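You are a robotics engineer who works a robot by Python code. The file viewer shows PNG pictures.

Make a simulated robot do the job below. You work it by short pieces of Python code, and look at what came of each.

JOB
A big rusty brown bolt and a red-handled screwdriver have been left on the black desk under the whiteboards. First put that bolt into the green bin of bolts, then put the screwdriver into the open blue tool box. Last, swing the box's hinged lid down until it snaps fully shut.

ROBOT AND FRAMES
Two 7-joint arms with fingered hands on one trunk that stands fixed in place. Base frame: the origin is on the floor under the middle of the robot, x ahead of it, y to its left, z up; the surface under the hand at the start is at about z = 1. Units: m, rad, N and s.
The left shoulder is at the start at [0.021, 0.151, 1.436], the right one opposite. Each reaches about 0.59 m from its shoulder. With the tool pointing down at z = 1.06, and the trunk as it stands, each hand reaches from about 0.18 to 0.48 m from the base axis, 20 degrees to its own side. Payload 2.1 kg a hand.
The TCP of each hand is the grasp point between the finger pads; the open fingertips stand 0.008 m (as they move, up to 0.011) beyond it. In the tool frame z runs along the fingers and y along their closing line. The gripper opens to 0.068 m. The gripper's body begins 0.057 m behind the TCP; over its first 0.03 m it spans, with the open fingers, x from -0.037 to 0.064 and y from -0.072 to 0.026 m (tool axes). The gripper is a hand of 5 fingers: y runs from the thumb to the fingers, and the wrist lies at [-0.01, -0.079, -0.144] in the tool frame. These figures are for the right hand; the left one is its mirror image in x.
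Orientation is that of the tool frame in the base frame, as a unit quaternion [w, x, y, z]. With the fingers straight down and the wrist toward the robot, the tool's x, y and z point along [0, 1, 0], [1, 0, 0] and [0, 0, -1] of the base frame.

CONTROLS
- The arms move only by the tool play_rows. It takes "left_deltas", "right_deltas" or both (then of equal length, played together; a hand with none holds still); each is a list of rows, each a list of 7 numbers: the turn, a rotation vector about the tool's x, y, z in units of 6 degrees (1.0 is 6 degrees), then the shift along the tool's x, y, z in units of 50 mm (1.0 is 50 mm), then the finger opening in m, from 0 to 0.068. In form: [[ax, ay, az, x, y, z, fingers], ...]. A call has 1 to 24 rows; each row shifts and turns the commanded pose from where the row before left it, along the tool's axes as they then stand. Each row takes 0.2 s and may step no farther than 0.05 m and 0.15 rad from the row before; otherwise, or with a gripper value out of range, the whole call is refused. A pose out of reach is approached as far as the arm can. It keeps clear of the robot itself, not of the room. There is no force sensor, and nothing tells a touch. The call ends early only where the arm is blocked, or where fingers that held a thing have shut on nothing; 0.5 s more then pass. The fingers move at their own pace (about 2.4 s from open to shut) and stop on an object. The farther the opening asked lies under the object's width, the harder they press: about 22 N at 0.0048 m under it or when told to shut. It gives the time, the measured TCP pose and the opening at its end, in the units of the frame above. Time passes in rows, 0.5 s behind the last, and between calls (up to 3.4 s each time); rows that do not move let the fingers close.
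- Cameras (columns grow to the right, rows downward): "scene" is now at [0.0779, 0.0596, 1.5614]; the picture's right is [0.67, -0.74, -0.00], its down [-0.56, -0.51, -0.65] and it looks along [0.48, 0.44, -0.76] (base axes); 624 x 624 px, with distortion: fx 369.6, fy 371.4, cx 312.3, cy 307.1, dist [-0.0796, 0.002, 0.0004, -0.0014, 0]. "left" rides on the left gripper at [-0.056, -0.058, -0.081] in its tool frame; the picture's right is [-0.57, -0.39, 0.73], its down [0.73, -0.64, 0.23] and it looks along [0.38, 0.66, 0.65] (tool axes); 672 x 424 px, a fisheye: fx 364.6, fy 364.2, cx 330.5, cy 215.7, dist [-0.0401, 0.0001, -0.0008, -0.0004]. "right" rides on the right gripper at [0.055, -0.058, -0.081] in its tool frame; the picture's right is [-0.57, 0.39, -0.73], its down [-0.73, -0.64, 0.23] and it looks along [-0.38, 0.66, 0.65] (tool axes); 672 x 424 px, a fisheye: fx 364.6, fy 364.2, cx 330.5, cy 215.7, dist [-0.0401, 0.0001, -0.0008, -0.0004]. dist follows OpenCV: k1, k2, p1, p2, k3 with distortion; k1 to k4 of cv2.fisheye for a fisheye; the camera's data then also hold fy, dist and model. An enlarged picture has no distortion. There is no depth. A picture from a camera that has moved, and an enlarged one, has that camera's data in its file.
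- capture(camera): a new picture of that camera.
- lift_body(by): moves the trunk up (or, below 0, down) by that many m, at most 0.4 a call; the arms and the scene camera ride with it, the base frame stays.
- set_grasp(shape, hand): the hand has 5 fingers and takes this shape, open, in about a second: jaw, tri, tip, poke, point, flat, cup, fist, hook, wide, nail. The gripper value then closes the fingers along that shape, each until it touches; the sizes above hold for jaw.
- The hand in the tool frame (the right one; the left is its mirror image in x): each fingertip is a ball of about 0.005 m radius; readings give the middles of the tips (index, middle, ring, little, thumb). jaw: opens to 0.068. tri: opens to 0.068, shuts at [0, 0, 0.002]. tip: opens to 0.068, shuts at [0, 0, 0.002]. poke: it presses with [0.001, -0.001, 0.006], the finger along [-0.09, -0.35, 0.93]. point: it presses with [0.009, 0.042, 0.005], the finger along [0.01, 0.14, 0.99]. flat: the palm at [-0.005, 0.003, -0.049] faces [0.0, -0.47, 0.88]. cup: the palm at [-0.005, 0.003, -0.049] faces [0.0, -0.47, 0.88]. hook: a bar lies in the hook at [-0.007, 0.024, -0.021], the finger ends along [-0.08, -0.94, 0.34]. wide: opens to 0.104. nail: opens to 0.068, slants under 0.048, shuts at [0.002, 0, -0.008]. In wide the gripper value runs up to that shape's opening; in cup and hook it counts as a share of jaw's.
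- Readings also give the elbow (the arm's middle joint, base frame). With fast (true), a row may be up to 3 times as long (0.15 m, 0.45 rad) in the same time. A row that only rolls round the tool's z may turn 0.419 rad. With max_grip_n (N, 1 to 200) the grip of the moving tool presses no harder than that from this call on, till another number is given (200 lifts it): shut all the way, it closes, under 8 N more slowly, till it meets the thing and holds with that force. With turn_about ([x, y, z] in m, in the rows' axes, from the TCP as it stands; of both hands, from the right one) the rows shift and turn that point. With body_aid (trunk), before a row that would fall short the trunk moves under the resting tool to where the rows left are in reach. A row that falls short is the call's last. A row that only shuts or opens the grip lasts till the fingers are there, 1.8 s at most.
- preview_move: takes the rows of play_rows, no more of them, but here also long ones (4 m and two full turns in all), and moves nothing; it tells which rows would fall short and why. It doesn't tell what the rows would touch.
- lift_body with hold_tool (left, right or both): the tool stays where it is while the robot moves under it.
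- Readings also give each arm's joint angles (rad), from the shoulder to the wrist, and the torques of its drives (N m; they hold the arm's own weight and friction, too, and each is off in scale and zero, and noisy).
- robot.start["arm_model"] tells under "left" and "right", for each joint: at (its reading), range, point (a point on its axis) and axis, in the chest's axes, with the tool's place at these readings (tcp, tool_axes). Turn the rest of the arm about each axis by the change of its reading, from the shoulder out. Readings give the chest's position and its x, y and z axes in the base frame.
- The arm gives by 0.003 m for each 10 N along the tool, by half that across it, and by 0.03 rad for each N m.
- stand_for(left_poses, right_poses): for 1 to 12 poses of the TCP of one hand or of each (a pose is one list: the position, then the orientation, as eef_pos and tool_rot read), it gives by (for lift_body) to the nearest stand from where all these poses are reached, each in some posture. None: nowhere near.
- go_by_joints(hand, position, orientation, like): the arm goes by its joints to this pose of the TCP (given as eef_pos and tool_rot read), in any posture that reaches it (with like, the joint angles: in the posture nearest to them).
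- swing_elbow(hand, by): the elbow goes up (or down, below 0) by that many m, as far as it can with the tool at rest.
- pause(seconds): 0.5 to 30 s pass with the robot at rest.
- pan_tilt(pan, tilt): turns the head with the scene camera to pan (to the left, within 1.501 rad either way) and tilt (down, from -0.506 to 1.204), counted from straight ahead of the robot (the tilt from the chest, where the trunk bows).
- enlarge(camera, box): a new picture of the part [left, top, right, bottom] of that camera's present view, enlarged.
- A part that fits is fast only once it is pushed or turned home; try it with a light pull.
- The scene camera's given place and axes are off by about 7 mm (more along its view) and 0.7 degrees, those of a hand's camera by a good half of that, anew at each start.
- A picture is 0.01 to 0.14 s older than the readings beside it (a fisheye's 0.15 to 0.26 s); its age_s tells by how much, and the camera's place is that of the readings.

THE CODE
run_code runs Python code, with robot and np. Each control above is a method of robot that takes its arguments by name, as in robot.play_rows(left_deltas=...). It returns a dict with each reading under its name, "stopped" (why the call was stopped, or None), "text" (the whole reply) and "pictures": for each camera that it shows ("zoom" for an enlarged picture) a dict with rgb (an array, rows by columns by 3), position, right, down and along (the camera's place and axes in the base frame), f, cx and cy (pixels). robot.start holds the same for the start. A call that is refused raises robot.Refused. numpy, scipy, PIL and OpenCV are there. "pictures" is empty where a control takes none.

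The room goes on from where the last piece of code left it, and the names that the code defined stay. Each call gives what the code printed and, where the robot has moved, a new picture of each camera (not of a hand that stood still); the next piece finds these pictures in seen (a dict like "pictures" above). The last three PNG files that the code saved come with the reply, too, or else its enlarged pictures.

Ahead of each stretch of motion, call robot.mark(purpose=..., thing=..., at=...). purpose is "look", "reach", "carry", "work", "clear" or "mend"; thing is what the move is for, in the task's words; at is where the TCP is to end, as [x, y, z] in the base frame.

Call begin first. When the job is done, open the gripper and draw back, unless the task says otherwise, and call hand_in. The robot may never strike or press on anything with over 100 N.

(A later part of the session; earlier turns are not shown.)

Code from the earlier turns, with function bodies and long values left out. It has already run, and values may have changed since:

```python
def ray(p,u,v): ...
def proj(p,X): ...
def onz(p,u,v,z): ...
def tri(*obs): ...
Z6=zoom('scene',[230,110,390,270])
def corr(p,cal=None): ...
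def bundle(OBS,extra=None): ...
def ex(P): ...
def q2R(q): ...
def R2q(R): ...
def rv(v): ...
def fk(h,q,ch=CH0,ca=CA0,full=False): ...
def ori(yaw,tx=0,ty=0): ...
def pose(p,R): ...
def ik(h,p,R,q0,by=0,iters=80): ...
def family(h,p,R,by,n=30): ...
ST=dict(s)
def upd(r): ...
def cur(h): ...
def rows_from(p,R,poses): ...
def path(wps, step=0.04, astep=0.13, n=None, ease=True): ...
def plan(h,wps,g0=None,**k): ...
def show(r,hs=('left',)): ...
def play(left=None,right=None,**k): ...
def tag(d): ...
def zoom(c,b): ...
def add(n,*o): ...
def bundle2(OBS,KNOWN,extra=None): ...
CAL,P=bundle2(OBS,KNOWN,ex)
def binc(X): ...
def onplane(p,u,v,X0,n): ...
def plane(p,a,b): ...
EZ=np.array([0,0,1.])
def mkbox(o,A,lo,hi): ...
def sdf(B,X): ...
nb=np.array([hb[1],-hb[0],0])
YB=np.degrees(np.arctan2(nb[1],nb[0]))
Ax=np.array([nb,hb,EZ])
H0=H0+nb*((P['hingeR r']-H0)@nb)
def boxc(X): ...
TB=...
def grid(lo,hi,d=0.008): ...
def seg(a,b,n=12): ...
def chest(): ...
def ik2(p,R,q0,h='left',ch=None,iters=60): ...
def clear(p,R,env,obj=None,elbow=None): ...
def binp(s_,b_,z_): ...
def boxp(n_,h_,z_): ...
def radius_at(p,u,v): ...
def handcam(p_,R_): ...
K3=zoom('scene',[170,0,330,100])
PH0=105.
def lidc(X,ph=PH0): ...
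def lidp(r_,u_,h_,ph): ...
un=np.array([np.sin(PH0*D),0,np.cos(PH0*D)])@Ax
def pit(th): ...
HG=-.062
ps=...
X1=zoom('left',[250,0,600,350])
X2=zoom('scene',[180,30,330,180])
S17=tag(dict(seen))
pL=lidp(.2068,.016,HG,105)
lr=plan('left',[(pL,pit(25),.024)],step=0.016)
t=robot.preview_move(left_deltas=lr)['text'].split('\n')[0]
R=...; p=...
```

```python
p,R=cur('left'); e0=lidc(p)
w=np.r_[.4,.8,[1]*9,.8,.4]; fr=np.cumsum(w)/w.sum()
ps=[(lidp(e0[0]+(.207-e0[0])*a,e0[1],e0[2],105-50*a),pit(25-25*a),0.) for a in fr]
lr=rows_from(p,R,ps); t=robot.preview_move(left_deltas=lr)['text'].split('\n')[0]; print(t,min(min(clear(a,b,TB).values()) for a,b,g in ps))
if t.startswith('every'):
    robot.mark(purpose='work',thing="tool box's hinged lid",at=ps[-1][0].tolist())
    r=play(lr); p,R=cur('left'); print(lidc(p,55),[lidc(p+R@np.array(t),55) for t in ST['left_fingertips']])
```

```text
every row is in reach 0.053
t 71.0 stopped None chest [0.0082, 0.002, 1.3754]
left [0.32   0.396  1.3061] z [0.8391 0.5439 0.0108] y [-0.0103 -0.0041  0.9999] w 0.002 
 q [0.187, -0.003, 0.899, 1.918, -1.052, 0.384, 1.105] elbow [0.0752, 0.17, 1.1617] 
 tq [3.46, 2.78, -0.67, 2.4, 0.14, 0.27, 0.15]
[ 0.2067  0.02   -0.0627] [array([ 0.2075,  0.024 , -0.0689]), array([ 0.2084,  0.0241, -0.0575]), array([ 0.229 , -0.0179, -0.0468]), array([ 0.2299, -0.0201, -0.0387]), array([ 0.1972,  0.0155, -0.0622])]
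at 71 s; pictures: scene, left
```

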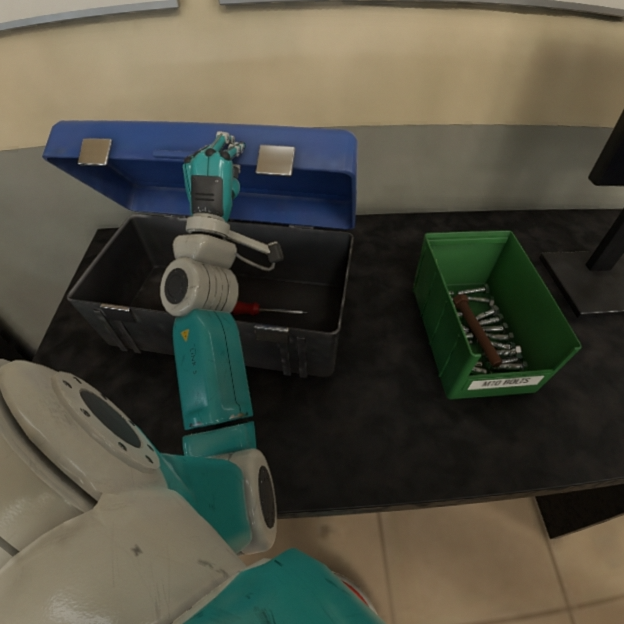

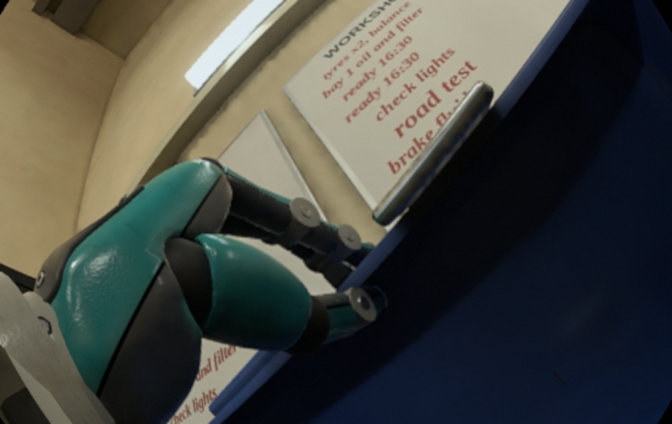

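```python
S18=tag(dict(seen))
robot.mark(purpose='work',thing="tool box's hinged lid",at=cur('left')[0].tolist())
r=play([[0,0,0,0,0,0,.03]]); p,R=cur('left'); print(ST['left_fingertips'])
```

```text
t 73.3 stopped None chest [0.0077, -0.0002, 1.3754]
left [0.3204 0.3947 1.3061] z [0.8387 0.5445 0.0019] y [-0.0019 -0.0006  1.    ] w 0.0331 
 q [0.178, 0.002, 0.888, 1.922, -1.059, 0.368, 1.114] elbow [0.0752, 0.1725, 1.1625] 
 tq [3.44, 2.15, -0.03, 2.06, 0.25, 0.2, 0.04]
[[-0.006, 0.0206, 0.0026], [0.0052, 0.0205, 0.0033], [0.0163, -0.0048, -0.0375], [0.0235, -0.006, -0.0413], [-0.001, -0.0236, 0.0022]]
at 73 s; pictures: scene, left
```

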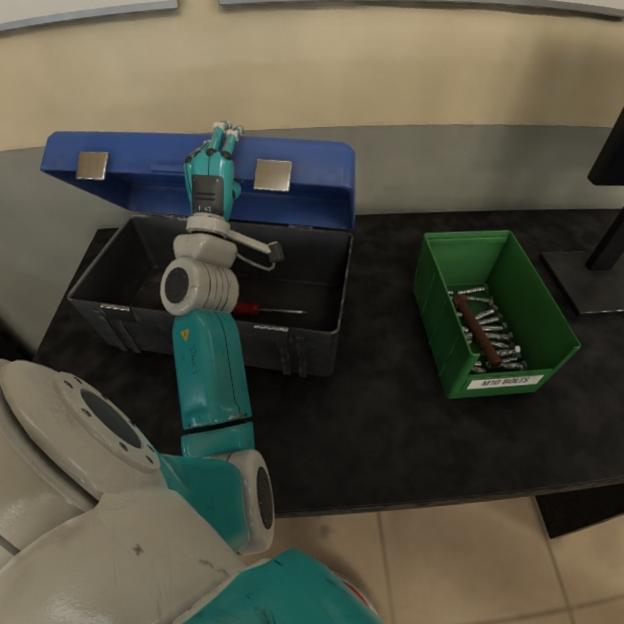

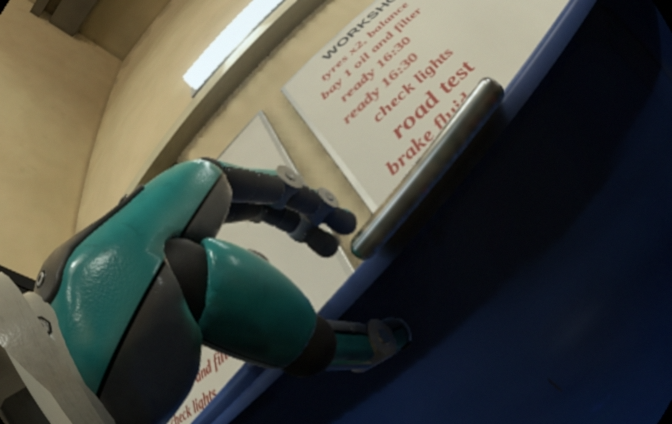

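```python
S19=tag(dict(seen)); p,R=cur('left'); qn=np.array(ST['left_joint angles'])
from scipy.optimize import minimize_scalar
def lidang(pic,obs):
    f=lambda ph: sum(np.sum((proj(corr(pic),lidp(*a,ph))[0]-uv)**2) for a,uv in obs)
    g=np.arange(-2,106,.1); v=[f(x) for x in g]; return round(g[int(np.argmin(v))],1),round(min(v)**.5,1)
LL,LR=(.2115,-.011,-.0944),(.2115,-.011,-.1318)
print(lidang(S18['left'],[(LL,(377,218)),(LR,(486,86))]),lidang(S19['left'],[(LL,(357,252)),(LR,(494,83))]),lidang(S18['scene'],[(LL,(256,172)),(LR,(291,175))]),lidang(S19['scene'],[(LL,(253,188)),(LR,(289,191))]))
ph=lidang(S19['left'],[(LL,(357,252)),(LR,(494,83))])[0]
for a in ((.205,.001),(.2085,.001),(.214,.01),(.2085,.045)): print(a,R.T@(lidp(*a,HG,ph)-p))
def cage(f,th,g,d):
    R_=pit(th); return (lidp(.206,.001,-.063,f)+R_@[0,g/2+.001,d],R_,g)
for f,th,g,d in ((45,3,.04,.022),(35,7,.052,.02),(25,9,.064,.018),(15,10,.068,.016),(9,10,.068,.014)):
    p_,R_,_=cage(f,th,g,d); q,e,pts=ik2(p_,R_,qn)
    print(f,'alpha',th+90-f,'finger',lidc(p_+R_@[0,g/2+.005,.003],f),'thumb',boxc(p_+R_@[0,-g/2-.005,.002]),'cam',boxc(p_+R_@[-.056,-.058,-.081]),'wrist',boxc(pts[5]),'elbow',boxc(pts[3]),np.round(q,2),e.round(4))
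```

```text
(np.float64(56.4), np.float64(17.6)) (np.float64(50.7), np.float64(21.5)) (np.float64(55.3), np.float64(2.7)) (np.float64(50.5), np.float64(3.2))
(0.205, 0.001) [ 0.002  -0.0215 -0.0265]
(0.2085, 0.001) [ 0.002  -0.0188 -0.0287]
(0.214, 0.01) [ 0.002  -0.0088 -0.0252]
(0.2085, 0.045) [0.002  0.009  0.0054]
45 alpha 48 finger [ 0.2182  0.0519 -0.063 ] thumb [-0.1212 -0.063   1.2664] cam [-0.2058 -0.119   1.2378] wrist [-0.2696 -0.0531  1.2199] elbow [-0.4528 -0.1138  1.1561] [ 0.06 -0.04  0.88  2.01 -1.07  0.32  1.17] 0.0
35 alpha 62 finger [ 0.2129  0.063  -0.063 ] thumb [-0.1468 -0.063   1.2376] cam [-0.2325 -0.119   1.2209] wrist [-0.2974 -0.0531  1.2075] elbow [-0.484  -0.1138  1.1543] [-0.06 -0.12  0.88  2.09 -1.08  0.31  1.2 ] 0.0
25 alpha 74 finger [ 0.2051  0.0741 -0.063 ] thumb [-0.1671 -0.063   1.2062] cam [-0.2524 -0.119   1.1984] wrist [-0.3177 -0.0531  1.1873] elbow [-0.5035 -0.1297  1.1563] [-0.09 -0.23  0.94  2.09 -1.03  0.42  1.13] 0.0
15 alpha 85 finger [ 0.1935  0.0764 -0.063 ] thumb [-0.1817 -0.063   1.1725] cam [-0.2667 -0.119   1.1682] wrist [-0.3323 -0.0531  1.1582] elbow [-0.5125 -0.1471  1.1598] [-0.07 -0.33  1.03  2.01 -0.95  0.59  1.01] 0.0
9 alpha 91 finger [ 0.1877  0.0747 -0.063 ] thumb [-0.1882 -0.063   1.1518] cam [-0.2733 -0.119   1.1475] wrist [-0.3388 -0.0531  1.1375] elbow [-0.5131 -0.1549  1.1615] [-0.05 -0.36  1.09  1.93 -0.9   0.7   0.93] 0.0001
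at 73 s; pictures: none, as the robot has not moved
```

```python
w=np.r_[.4,.8,[1]*9,.8,.4]; fr=np.cumsum(w)/w.sum()
F=[6,15,25,35,45,50.6]; TH=[18,16,13,8,3,0]; GG=[.068,.068,.064,.053,.041,.036]; DD=[.014,.016,.018,.021,.025,.028]
ps=[]
for a in fr:
    f=50.6-44.6*a; ps.append(cage(f,np.interp(f,F,TH),float(np.interp(f,F,GG)),np.interp(f,F,DD)))
pe,Re,_=ps[-1]; print('thumb',boxc(pe+Re@[0,-.039,.002]),'body',clear(pe,Re,TB))
out=[(pe-nb*d+EZ*z,pit(18),.068) for d,z in ((.008,.001),(.018,.002),(.03,.005),(.038,.009))]
pP=lidp(.182,.058,-.03,0)
nxt=path([out[-1],(boxp(-.228,-.05,1.215),pit(45),.04),(pP+[0,0,.03],pit(70),.012)],step=.03)+[(pP+[0,0,.0],pit(70),.0)]
lr=rows_from(p,R,ps+out); t=robot.preview_move(left_deltas=lr)['text'].split('\n')[0]; print(t)
print(len(nxt),robot.preview_move(left_deltas=rows_from(p,R,ps[::2]+out[1::2]+nxt))['text'].split('\n')[0])
if t.startswith('every'):
    robot.mark(purpose='work',thing="tool box's hinged lid",at=out[-1][0].tolist())
    r=play(lr); p,R=cur('left'); print(boxc(p),[boxc(p+R@np.array(t)) for t in ST['left_fingertips']])
```

```text
thumb [-0.1908 -0.063   1.1391] body {'fing': 0.02, 'body': 0.047, 'flange': 0.055, 'wrist': 0.081}
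every row is in reach
9 left hand would fall short: row 13, 14, 15 (row 13: joint 4 at its end (1 is at the shoulder); short by 0.005 m and 0.122 rad; another posture of the arm reaches the last pose; with body_aid the robot looks for a place from which the rows are in reach)
t 79.3 stopped None chest [0.0036, -0.0004, 1.3753]
left [0.2221 0.3316 1.1855] z [ 0.7958  0.5202 -0.31  ] y [0.2581 0.1718 0.9507] w 0.0673 
 q [-0.782, 0.225, 0.36, 2.128, 1.094, 0.632, -0.712] elbow [-0.1108, 0.207, 1.211] 
 tq [-1.19, 1.7, 0.69, 0.96, -0.12, 0.19, 0.08]
[-0.2194 -0.0633  1.1855] [array([-0.2061, -0.0692,  1.2201]), array([-0.2045, -0.0575,  1.2211]), array([-0.2566, -0.0471,  1.1925]), array([-0.2606, -0.0399,  1.1925]), array([-0.2302, -0.0629,  1.1482])]
at 79 s; pictures: scene, left
```

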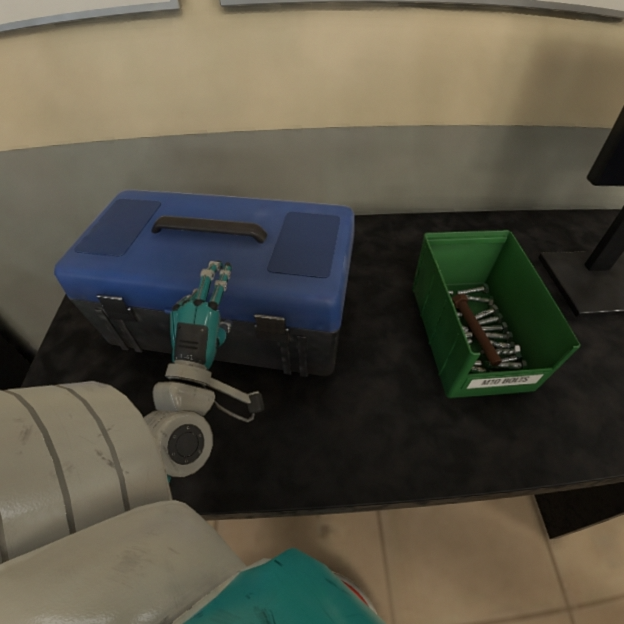

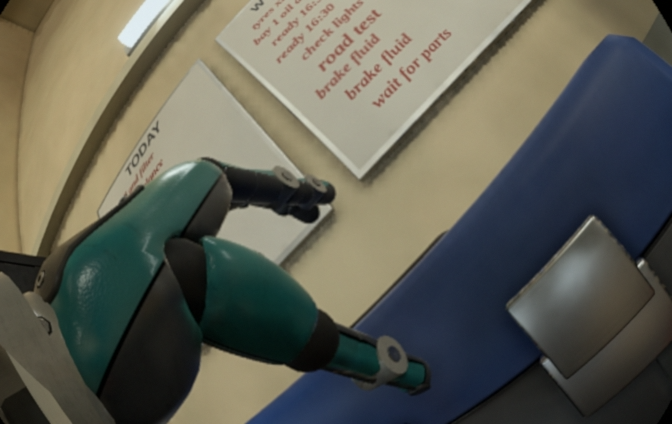

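```python
S20=tag(dict(seen)); Y1=zoom('left',[440,192,672,424]); Y2=zoom('scene',[240,270,360,390]); Y3=zoom('scene',[45,240,165,360])
print(lidang(S20['left'],[(LL,(566,378)),(LR,(656,292))]))
for ph in (0,1,2): print(ph,proj(corr(Y1),[lidp(*LL,ph),lidp(*LR,ph)]).round(), proj(corr(Y2),[lidp(*LL,ph),lidp(*LR,ph)]).round())
print('catch',proj(corr(Y1),[P['box latchR l'],P['box latchR r']]).round(),proj(corr(Y2),[P['box latchR l'],P['box latchR r']]).round())
```

```text
(np.float64(0.0), np.float64(11.7))
0 [[298. 206.]
 [454. 120.]] [[104. 315.]
 [249. 333.]]
1 [[285. 193.]
 [434. 107.]] [[102. 307.]
 [248. 324.]]
2 [[272. 181.]
 [416.  94.]] [[100. 298.]
 [247. 316.]]
catch [[241. 176.]
 [395.  76.]] [[ 78. 278.]
 [252. 297.]]
at 79 s; pictures: 167_zoom.png, 168_zoom.png, 169_zoom.png
```

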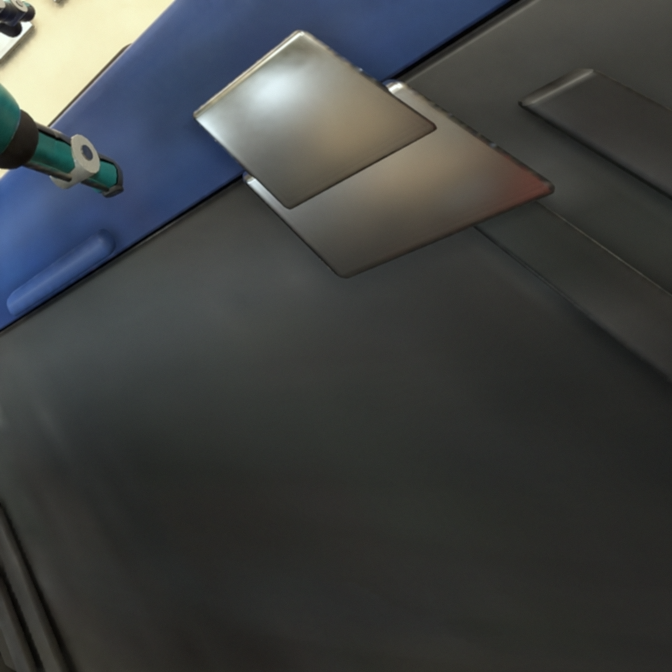

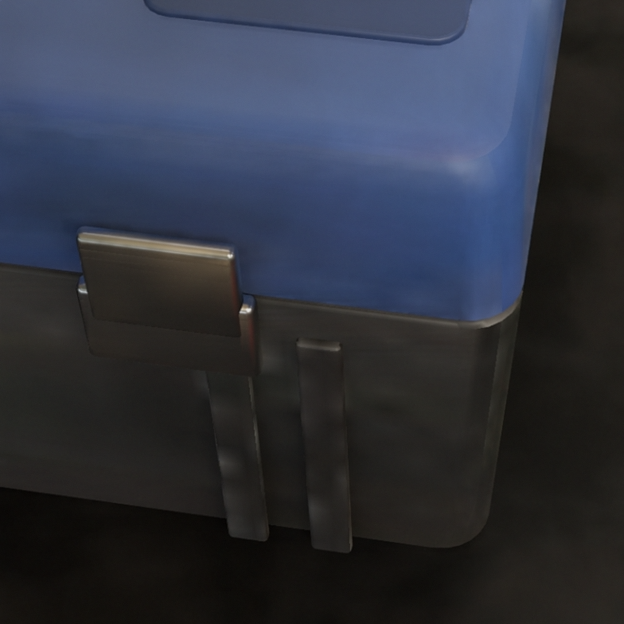

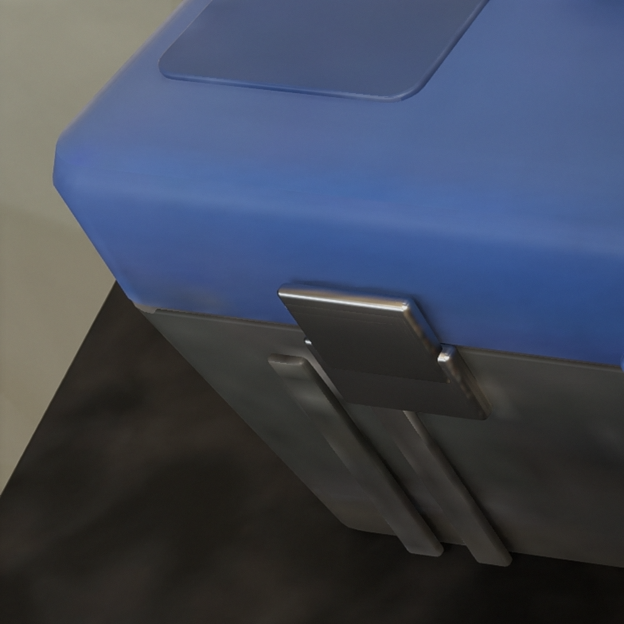

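```python
Y4=zoom('scene',[250,300,310,360])
p,R=cur('left')
ps=path([(p,R,.068),(boxp(-.215,-.035,1.225),pit(30),.045),(boxp(-.19,-.008,1.226),pit(55),.018),(boxp(-.176,0,1.202),pit(70),0.)],n=12)
LID=[mkbox(H0,Ax,[-.209,-.2,1.0],[0,.2,1.184]),mkbox(H0,Ax,[-.122,-.09,1.18],[-.09,.09,1.215])]
print([round(float(min(sdf(B,np.array([a+b@[0,-g/2-.008,.002],a+b@[0,g/2+.008,.003]])).min() for B in LID))-.005,3) for a,b,g in ps])
print('handle',[boxc(onplane(corr(S20['scene']),*uv,boxp(-.105,0,0),nb)) for uv in ((208,224),(158,228))])
t=robot.preview_move(left_deltas=rows_from(p,R,ps+[(boxp(-.176,0,1.175),pit(70),0.)]))['text'].split('\n')[0]; print(t)
if t.startswith('every'):
    robot.mark(purpose='reach',thing="tool box's hinged lid",at=ps[-1][0].tolist())
    r=play(rows_from(p,R,ps),max_grip_n=200); p,R=cur('left'); print(boxc(p),[boxc(p+R@np.array(t)) for t in ST['left_fingertips']])
    TQ0=np.array(ST['left_joint torques'])
```

```text
[0.017, 0.017, 0.019, 0.018, 0.018, 0.02, 0.022, 0.025, 0.026, 0.021, 0.013, 0.008]
handle [array([-0.105 , -0.0042,  1.1964]), array([-0.105 ,  0.0749,  1.1822])]
left hand would fall short: row 8, 9, 10, 11, 12 (row 8: joint 1, 5 at its end (1 is at the shoulder); short by 0.006 m and 0.087 rad; another posture of the arm reaches the last pose; with body_aid the robot looks for a place from which the rows are in reach)
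at 79 s; pictures: scene, 170_zoom.png
```

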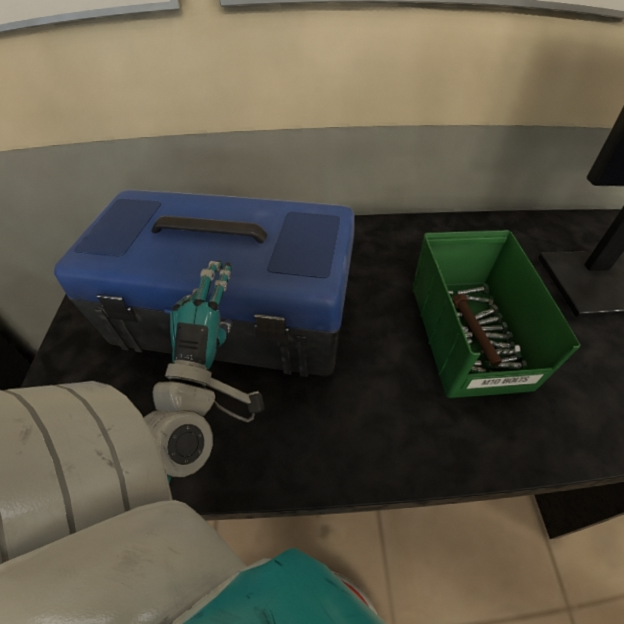

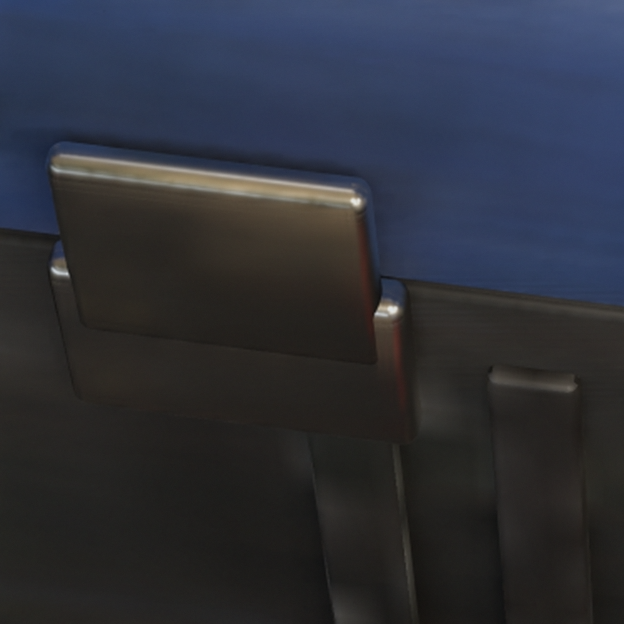

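```python
C=[]
for th in (70,60,50):
  for h_ in (-.06,-.03,0,.03):
    for dy in (0,15,-15):
        Rf=ori(YB+dy,th-90)
        ps=path([(p,R,.068),(boxp(-.205,-.063+(h_+.063)*.45,1.226),ori(YB+dy*.3,-90+18+(th-18)*.2),.045),(boxp(-.182,-.063+(h_+.063)*.9,1.226),ori(YB+dy*.8,-90+18+(th-18)*.7),.018),(boxp(-.176,h_,1.202),Rf,0.)],n=12)
        t=robot.preview_move(left_deltas=rows_from(p,R,ps+[(boxp(-.176,h_,1.175),Rf,0.),(boxp(-.176,h_,1.23),Rf,0.)]))['text'].split('\n')[0]
        print(th,h_,dy,t[:110])
        if t.startswith('every'): C.append((th,h_,dy,ps))
```

```text
70 -0.06 0 left hand would fall short: row 8, 9, 10, 11, 12, 13, 14 (row 8: joint 1, 4, 5 at its end (1 is at the shoulde
70 -0.06 15 left hand would fall short: row 7, 8, 9, 10, 11, 12, 13, 14 (row 7: joint 4 at its end (1 is at the shoulder);
70 -0.06 -15 left hand would fall short: row 8, 9, 10, 11, 12, 13, 14 (row 8: joint 1, 5 at its end (1 is at the shoulder);
70 -0.03 0 left hand would fall short: row 8, 9, 10, 11, 12, 13, 14 (row 8: joint 1, 5 at its end (1 is at the shoulder);
70 -0.03 15 left hand would fall short: row 9, 10, 11, 12, 13, 14 (row 9: joint 1, 4, 5 at its end (1 is at the shoulder);
70 -0.03 -15 left hand would fall short: row 8, 9, 10, 11, 12, 13, 14 (row 8: joint 1, 5 at its end (1 is at the shoulder);
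70 0 0 left hand would fall short: row 8, 9, 10, 11, 12, 13, 14 (row 8: joint 1, 5 at its end (1 is at the shoulder);
70 0 15 left hand would fall short: row 8, 9, 10, 11, 12, 13, 14 (row 8: joint 1, 5 at its end (1 is at the shoulder);
70 0 -15 left hand would fall short: row 7, 8, 9, 10, 11, 12, 13, 14 (row 7: joint 1, 5 at its end (1 is at the shoulde
70 0.03 0 left hand would fall short: row 7, 8, 9, 10, 11, 12, 13, 14 (row 7: joint 1, 5 at its end (1 is at the shoulde
70 0.03 15 left hand would fall short: row 8, 9, 10, 11, 12, 13, 14 (row 8: joint 1, 5 at its end (1 is at the shoulder);
70 0.03 -15 left hand would fall short: row 7, 8, 9, 10, 11, 12, 13, 14 (row 7: joint 1, 5 at its end (1 is at the shoulde
60 -0.06 0 left hand would fall short: row 10, 11, 12, 13, 14 (row 10: joint 1, 4, 5 at its end (1 is at the shoulder); s
60 -0.06 15 left hand would fall short: row 10, 11, 12, 13, 14 (row 10: joint 4, 5 at its end (1 is at the shoulder); shor
60 -0.06 -15 left hand would fall short: row 10, 11, 12, 13, 14 (row 10: joint 1, 5 at its end (1 is at the shoulder); shor
60 -0.03 0 left hand would fall short: row 10, 11, 12, 13, 14 (row 10: joint 1, 5 at its end (1 is at the shoulder); shor
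60 -0.03 15 left hand would fall short: row 10, 11, 12, 13, 14 (row 10: joint 1, 4, 5 at its end (1 is at the shoulder); s
60 -0.03 -15 left hand would fall short: row 9, 10, 11, 12, 13, 14 (row 9: joint 1, 5 at its end (1 is at the shoulder); sh
60 0 0 left hand would fall short: row 9, 10, 11, 12, 13, 14 (row 9: joint 1, 5 at its end (1 is at the shoulder); sh
60 0 15 left hand would fall short: row 10, 11, 12, 13, 14 (row 10: joint 1, 5 at its end (1 is at the shoulder); shor
60 0 -15 left hand would fall short: row 9, 10, 11, 12, 13, 14 (row 9: joint 1, 5 at its end (1 is at the shoulder); sh
60 0.03 0 left hand would fall short: row 9, 10, 11, 12, 13, 14 (row 9: joint 1, 5 at its end (1 is at the shoulder); sh
60 0.03 15 left hand would fall short: row 10, 11, 12, 13, 14 (row 10: joint 1, 5 at its end (1 is at the shoulder); shor
60 0.03 -15 left hand would fall short: row 8, 9, 10, 11, 12, 13, 14 (row 8: joint 1, 5 at its end (1 is at the shoulder);
50 -0.06 0 every row is in reach
50 -0.06 15 every row is in reach
50 -0.06 -15 left hand would fall short: row 14 (row 14: joint 1, 5 at its end (1 is at the shoulder); short by 0.021 m and
50 -0.03 0 left hand would fall short: row 14 (row 14: joint 1, 5 at its end (1 is at the shoulder); short by 0.014 m and
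50 -0.03 15 every row is in reach
50 -0.03 -15 left hand would fall short: row 12, 14 (row 12: joint 1, 5 at its end (1 is at the shoulder); short by 0.004 m
50 0 0 left hand would fall short: row 14 (row 14: joint 1, 5 at its end (1 is at the shoulder); short by 0.024 m and
50 0 15 left hand would fall short: row 14 (row 14: joint 1, 5 at its end (1 is at the shoulder); short by 0.008 m and
50 0 -15 left hand would fall short: row 11, 12, 14 (row 11: joint 1, 5 at its end (1 is at the shoulder); short by 0.0
50 0.03 0 left hand would fall short: row 12, 14 (row 12: joint 1, 5 at its end (1 is at the shoulder); short by 0.005 m
50 0.03 15 left hand would fall short: row 14 (row 14: joint 1, 5 at its end (1 is at the shoulder); short by 0.017 m and
50 0.03 -15 every row is in reach
at 79 s; pictures: scene
```

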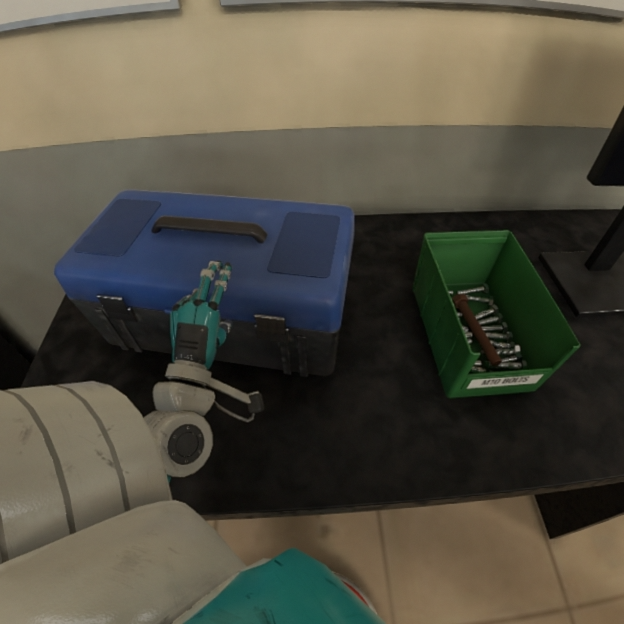

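```python
th,h_,dy,ps=C[0]; print(th,h_,dy)
cl=min(float(min(sdf(B,np.array([a+b@[0,-g/2-.01,.002],a+b@[0,g/2+.008,.003],a+b@[0,-.03,-.035]])).min() for B in LID))-.005 for a,b,g in ps[:-1]); print(cl)
if cl>.005:
    robot.mark(purpose='reach',thing="tool box's hinged lid",at=ps[-1][0].tolist())
    r=play(rows_from(p,R,ps),max_grip_n=200); p,R=cur('left'); print(boxc(p),[boxc(p+R@np.array(t)) for t in ST['left_fingertips']])
    TQ0=np.array(ST['left_joint torques']); Y5=zoom('scene',[85,275,145,335])
```

```text
50 -0.06 0
0.008673545122925053
t 82.9 stopped None chest [0.0043, -0.0002, 1.3742]
left [0.2575 0.3595 1.2016] z [ 0.5384  0.3491 -0.767 ] y [0.6437 0.4171 0.6417] w 0.0 
 q [-0.93, 0.806, 0.597, 2.396, 2.81, 0.871, -1.775] elbow [-0.0773, 0.3183, 1.2753] 
 tq [-0.38, 2.13, 1.45, 0.59, -0.17, -0.07, 0.05]
[-0.1745 -0.0592  1.2016] [array([-0.1741, -0.0653,  1.1999]), array([-0.1722, -0.0532,  1.2009]), array([-0.2029, -0.0423,  1.2301]), array([-0.2064, -0.035 ,  1.2313]), array([-0.1745, -0.0587,  1.1989])]
at 83 s; pictures: scene, left, 211_zoom.png
```

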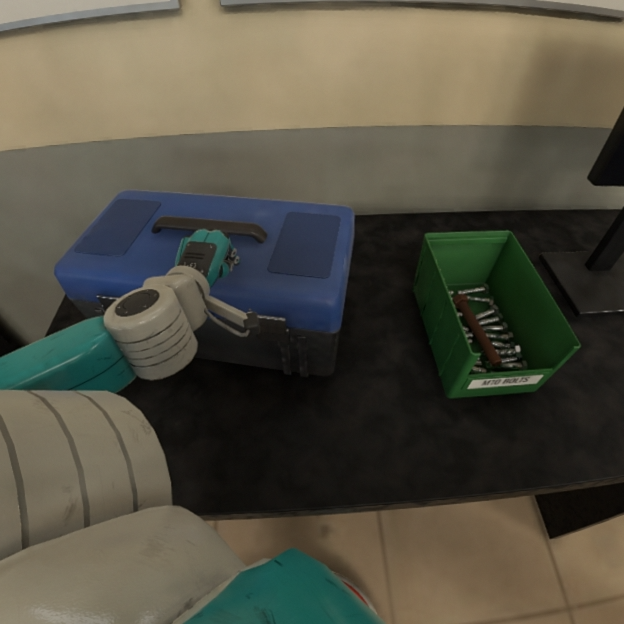

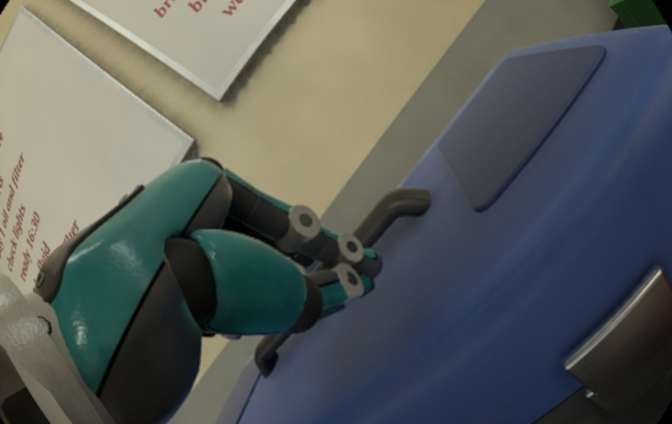

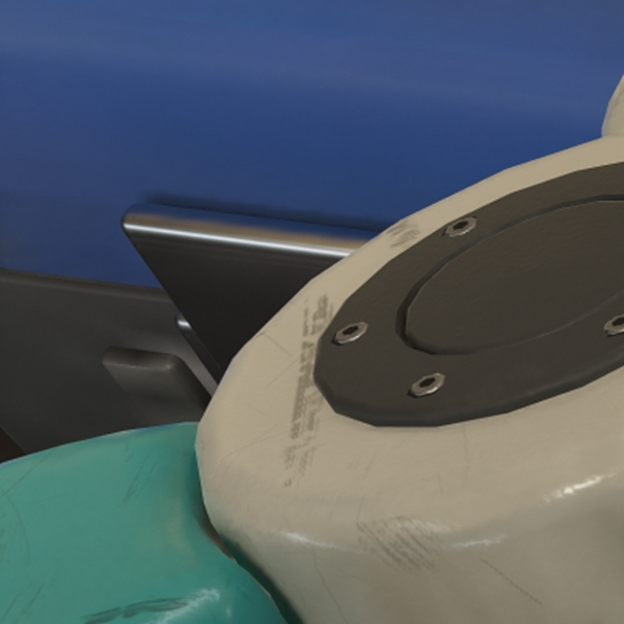

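```python
S21=tag(dict(seen)); print('panel corner',[ (boxc(x),e) for x,e in [tri((corr(S21['left']),479,211),(corr(S21['scene']),267,271))]])
p,R=cur('left')
ps=[(p-EZ*d,R,0.) for d in (.005,.010,.014,.018,.021,.024,.026,.026)]
robot.mark(purpose='work',thing="tool box's hinged lid",at=ps[-1][0].tolist())
r=play(rows_from(p,R,ps)); p2,R2_=cur('left'); print(boxc(p2),[boxc(p2+R2_@np.array(t)) for t in ST['left_fingertips']])
def force():
    pos,Rt,pts,axs=fk('left',ST['left_joint angles'],*chest(),full=True); J=np.cross(axs,pos-pts)
    return np.linalg.lstsq(J,np.array(ST['left_joint torques'])-TQ0,rcond=None)[0]
print('force',force())
Y6=zoom('scene',[250,300,310,360]); Y7=zoom('left',[470,200,672,424])
```

```text
panel corner [(array([-0.169 , -0.1008,  1.1827]), [0.0001, 0.0001])]
t 84.7 stopped None chest [0.0025, -0.0013, 1.3759]
left [0.2534 0.3576 1.1823] z [ 0.5436  0.3565 -0.7598] y [0.6374 0.4136 0.6501] w 0.0 
 q [-0.874, 0.766, 0.492, 2.33, 2.691, 0.82, -1.733] elbow [-0.0798, 0.3127, 1.2655] 
 tq [-3.88, 0.32, -2.37, -1.16, 1.23, -0.09, -0.02]
[-0.179  -0.0586  1.1823] [array([-0.1757, -0.0651,  1.1805]), array([-0.1741, -0.053 ,  1.1824]), array([-0.2076, -0.042 ,  1.2092]), array([-0.2113, -0.0345,  1.2117]), array([-0.1761, -0.0581,  1.1854])]
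force [ -3.8886  -3.3019 -11.0909]
at 85 s; pictures: scene, left, 214_zoom.png, 215_zoom.png
```

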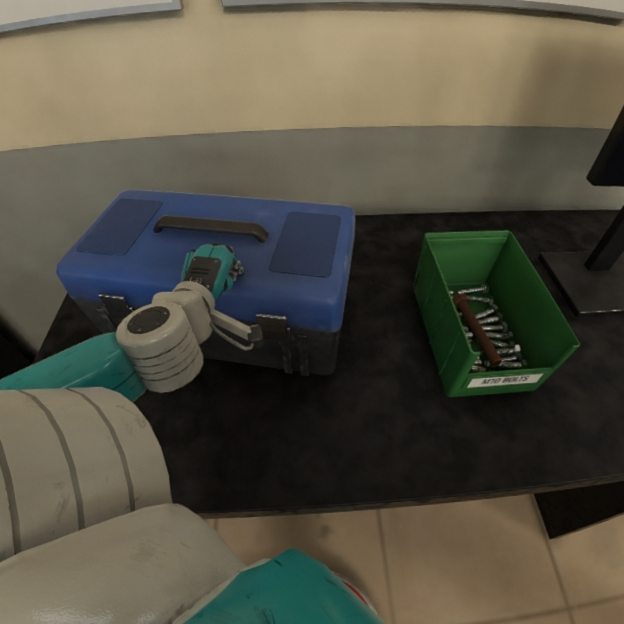

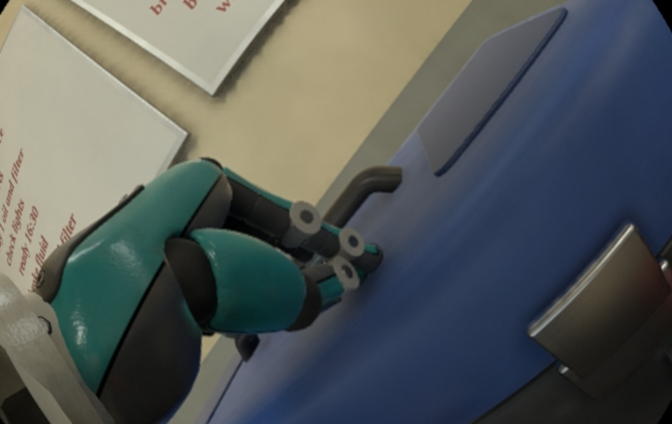

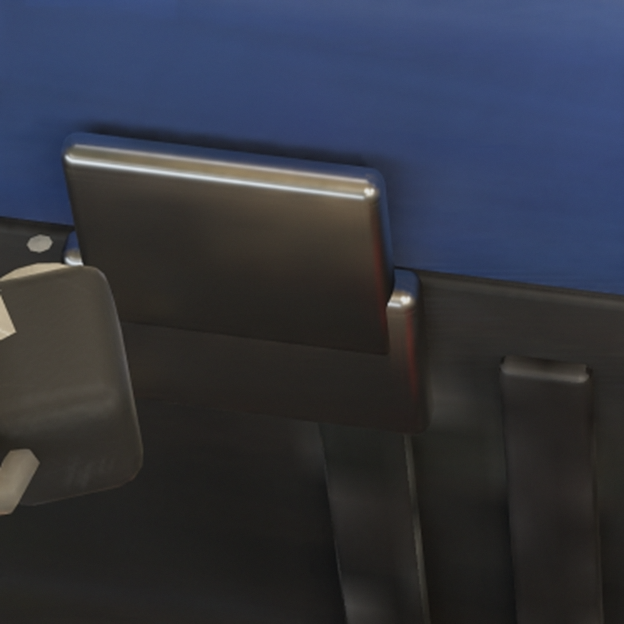

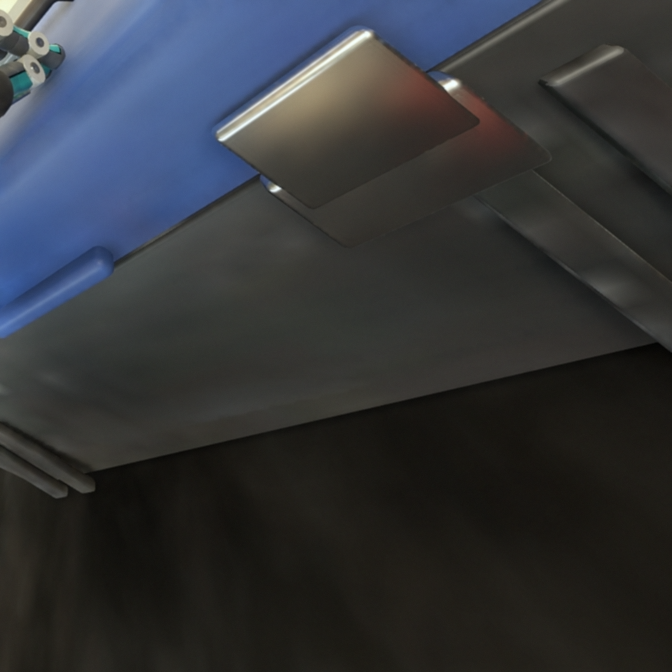

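```python
p,R=cur('left')
ps=[(p-EZ*d,R,0.) for d in (.003,.006,.009,.012,.012)]
robot.mark(purpose='work',thing="tool box's hinged lid",at=ps[-1][0].tolist())
r=play(rows_from(p,R,ps)); p2,R2_=cur('left'); print(boxc(p2),[boxc(p2+R2_@np.array(t)) for t in ST['left_fingertips']]); print('force',force())
Y8=zoom('scene',[250,300,310,360])
for a,b in (((479,211),(267,271)),((604,47),(327,277)),((507,59),(339,216)),((437,147),(288,211))):
    x,e=tri((corr(S21['left']),*a),(corr(S21['scene']),*b)); print('panel',boxc(x),e)
```

```text
t 86.2 stopped stopped in row 5 (left hand): the arm was blocked; the commanded pose is now the measured one chest [0.0038, -0.0011, 1.3755]
left [0.2545 0.3581 1.1835] z [ 0.5606  0.3666 -0.7425] y [0.624  0.4025 0.6698] w 0.0 
 q [-0.871, 0.738, 0.482, 2.328, 2.632, 0.801, -1.714] elbow [-0.0849, 0.3071, 1.2601] 
 tq [-2.94, 1.39, -1.45, -1.13, 0.93, 0.01, -0.09]
[-0.1778 -0.0587  1.1835] [array([-0.1749, -0.064 ,  1.1816]), array([-0.1718, -0.0526,  1.1841]), array([-0.2071, -0.0421,  1.2096]), array([-0.2108, -0.0346,  1.2121]), array([-0.1749, -0.0585,  1.1855])]
force [ 0.4641 -1.2371 -9.9458]
panel [-0.169  -0.1008  1.1827] [0.0001, 0.0001]
panel [-0.1662 -0.1751  1.181 ] [0.0007, 0.0007]
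panel [-0.0423 -0.177   1.1813] [0.0006, 0.0006]
panel [-0.0388 -0.1004  1.1805] [0.0003, 0.0003]
at 86 s; pictures: scene, 218_zoom.png
```

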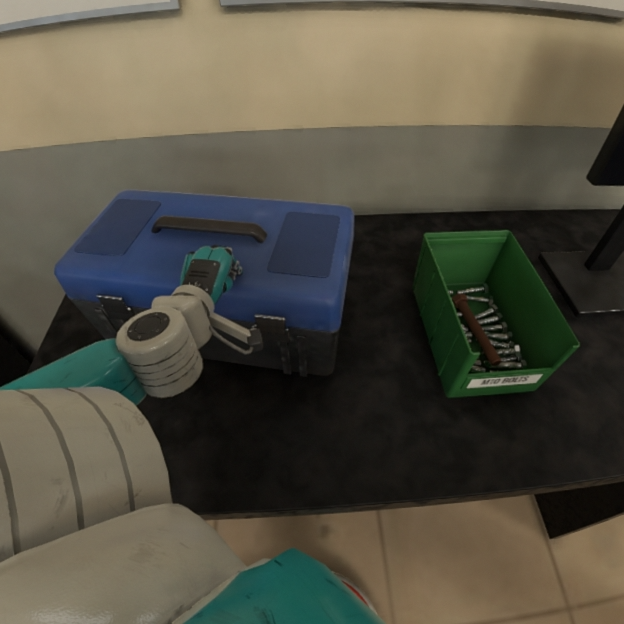

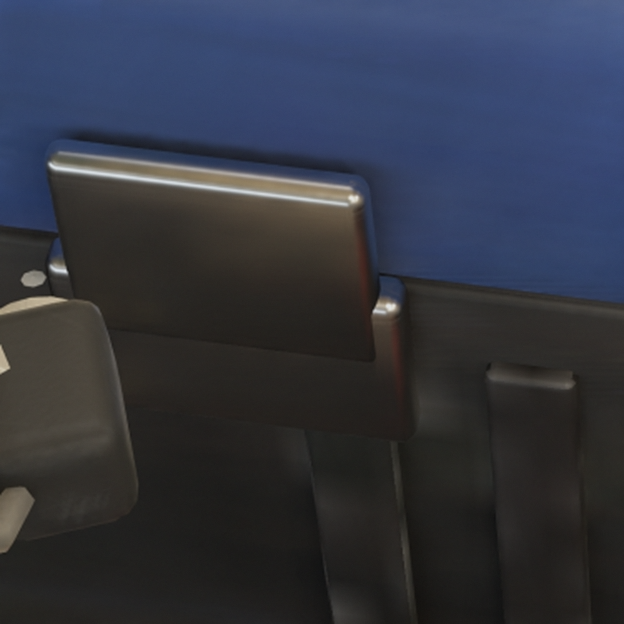

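```python
p,R=cur('left'); done=False
for end,th in ((boxp(-.215,-.02,1.30),25),(boxp(-.20,-.02,1.30),25),(boxp(-.19,-.04,1.30),20),(boxp(-.18,-.05,1.29),25)):
    ps=path([(p,R,0.),(p+EZ*.03,pit(44),.006),(end,pit(th),.068)],n=10)
    t=robot.preview_move(left_deltas=rows_from(p,R,ps))['text'].split('\n')[0]; print(t[:120])
    if t.startswith('every'):
        robot.mark(purpose='clear',thing="tool box's hinged lid",at=end.tolist())
        r=play(rows_from(p,R,ps)); done=True; break
if done:
    E1=zoom('scene',[240,190,400,385]); E2=zoom('scene',[405,220,590,405])
```

```text
left hand would fall short: row 8, 9 (row 8: joint 4 at its end (1 is at the shoulder); short by 0.017 m and 0.052 rad; 
every row is in reach
t 88.7 stopped None chest [0.0052, -0.0007, 1.376]
left [0.2182 0.3774 1.294 ] z [ 0.7581  0.4869 -0.4338] y [0.3651 0.2341 0.901 ] w 0.0649 
 q [-0.984, 0.456, 0.892, 2.51, 2.468, 0.503, -1.609] elbow [-0.126, 0.2652, 1.2587] 
 tq [-1.18, 1.31, 1.19, 0.43, -0.14, -0.08, 0.1]
at 89 s; pictures: scene, left, 223_zoom.png, 224_zoom.png
```

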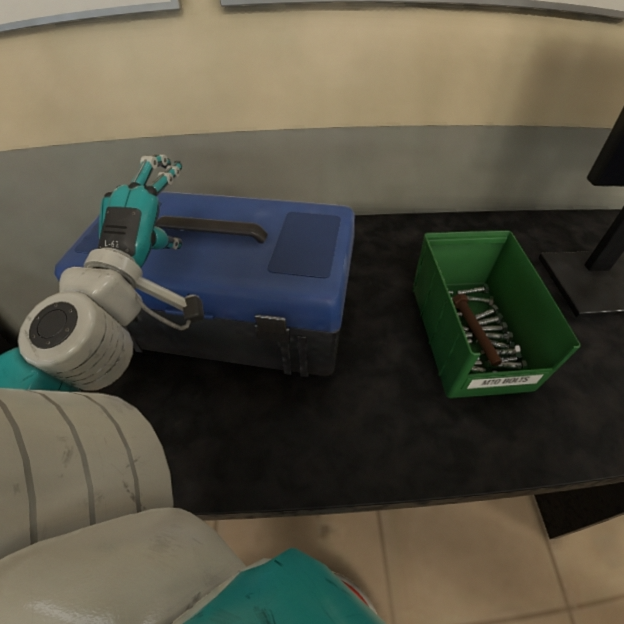

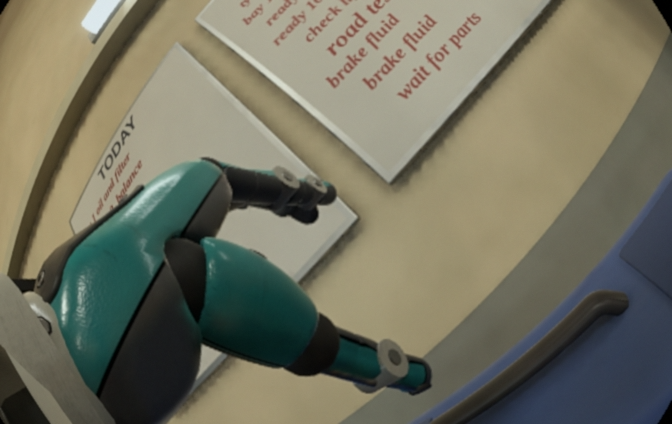

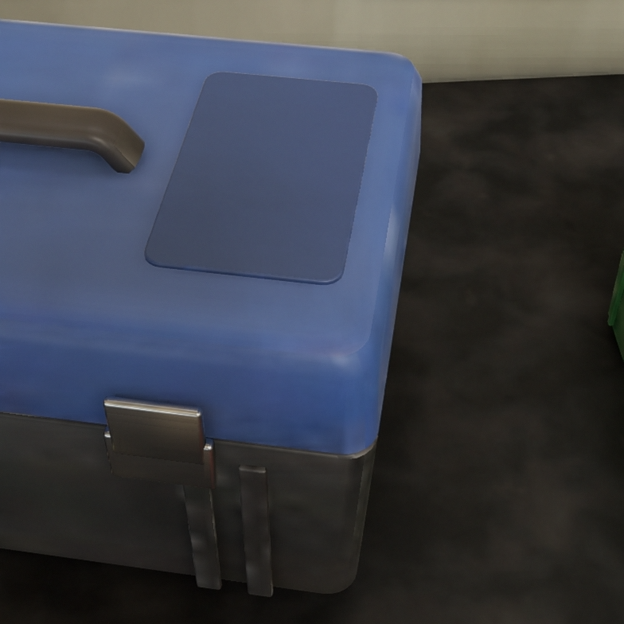

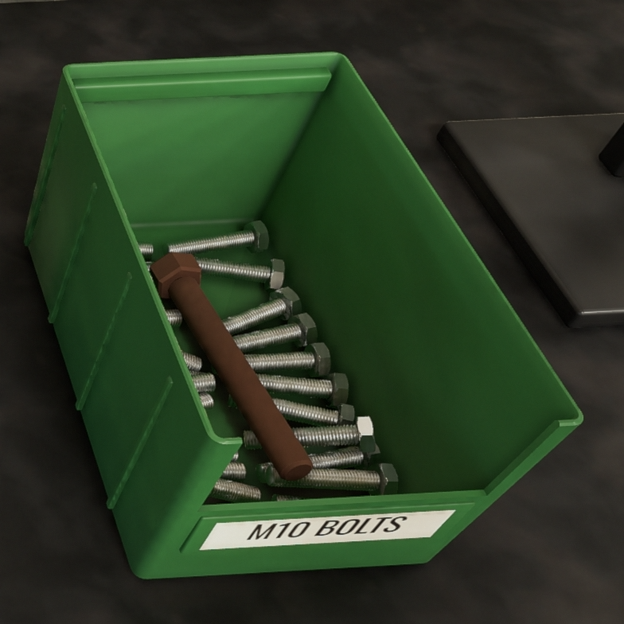

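Request:
hand_in()

```text
Handed in.
```

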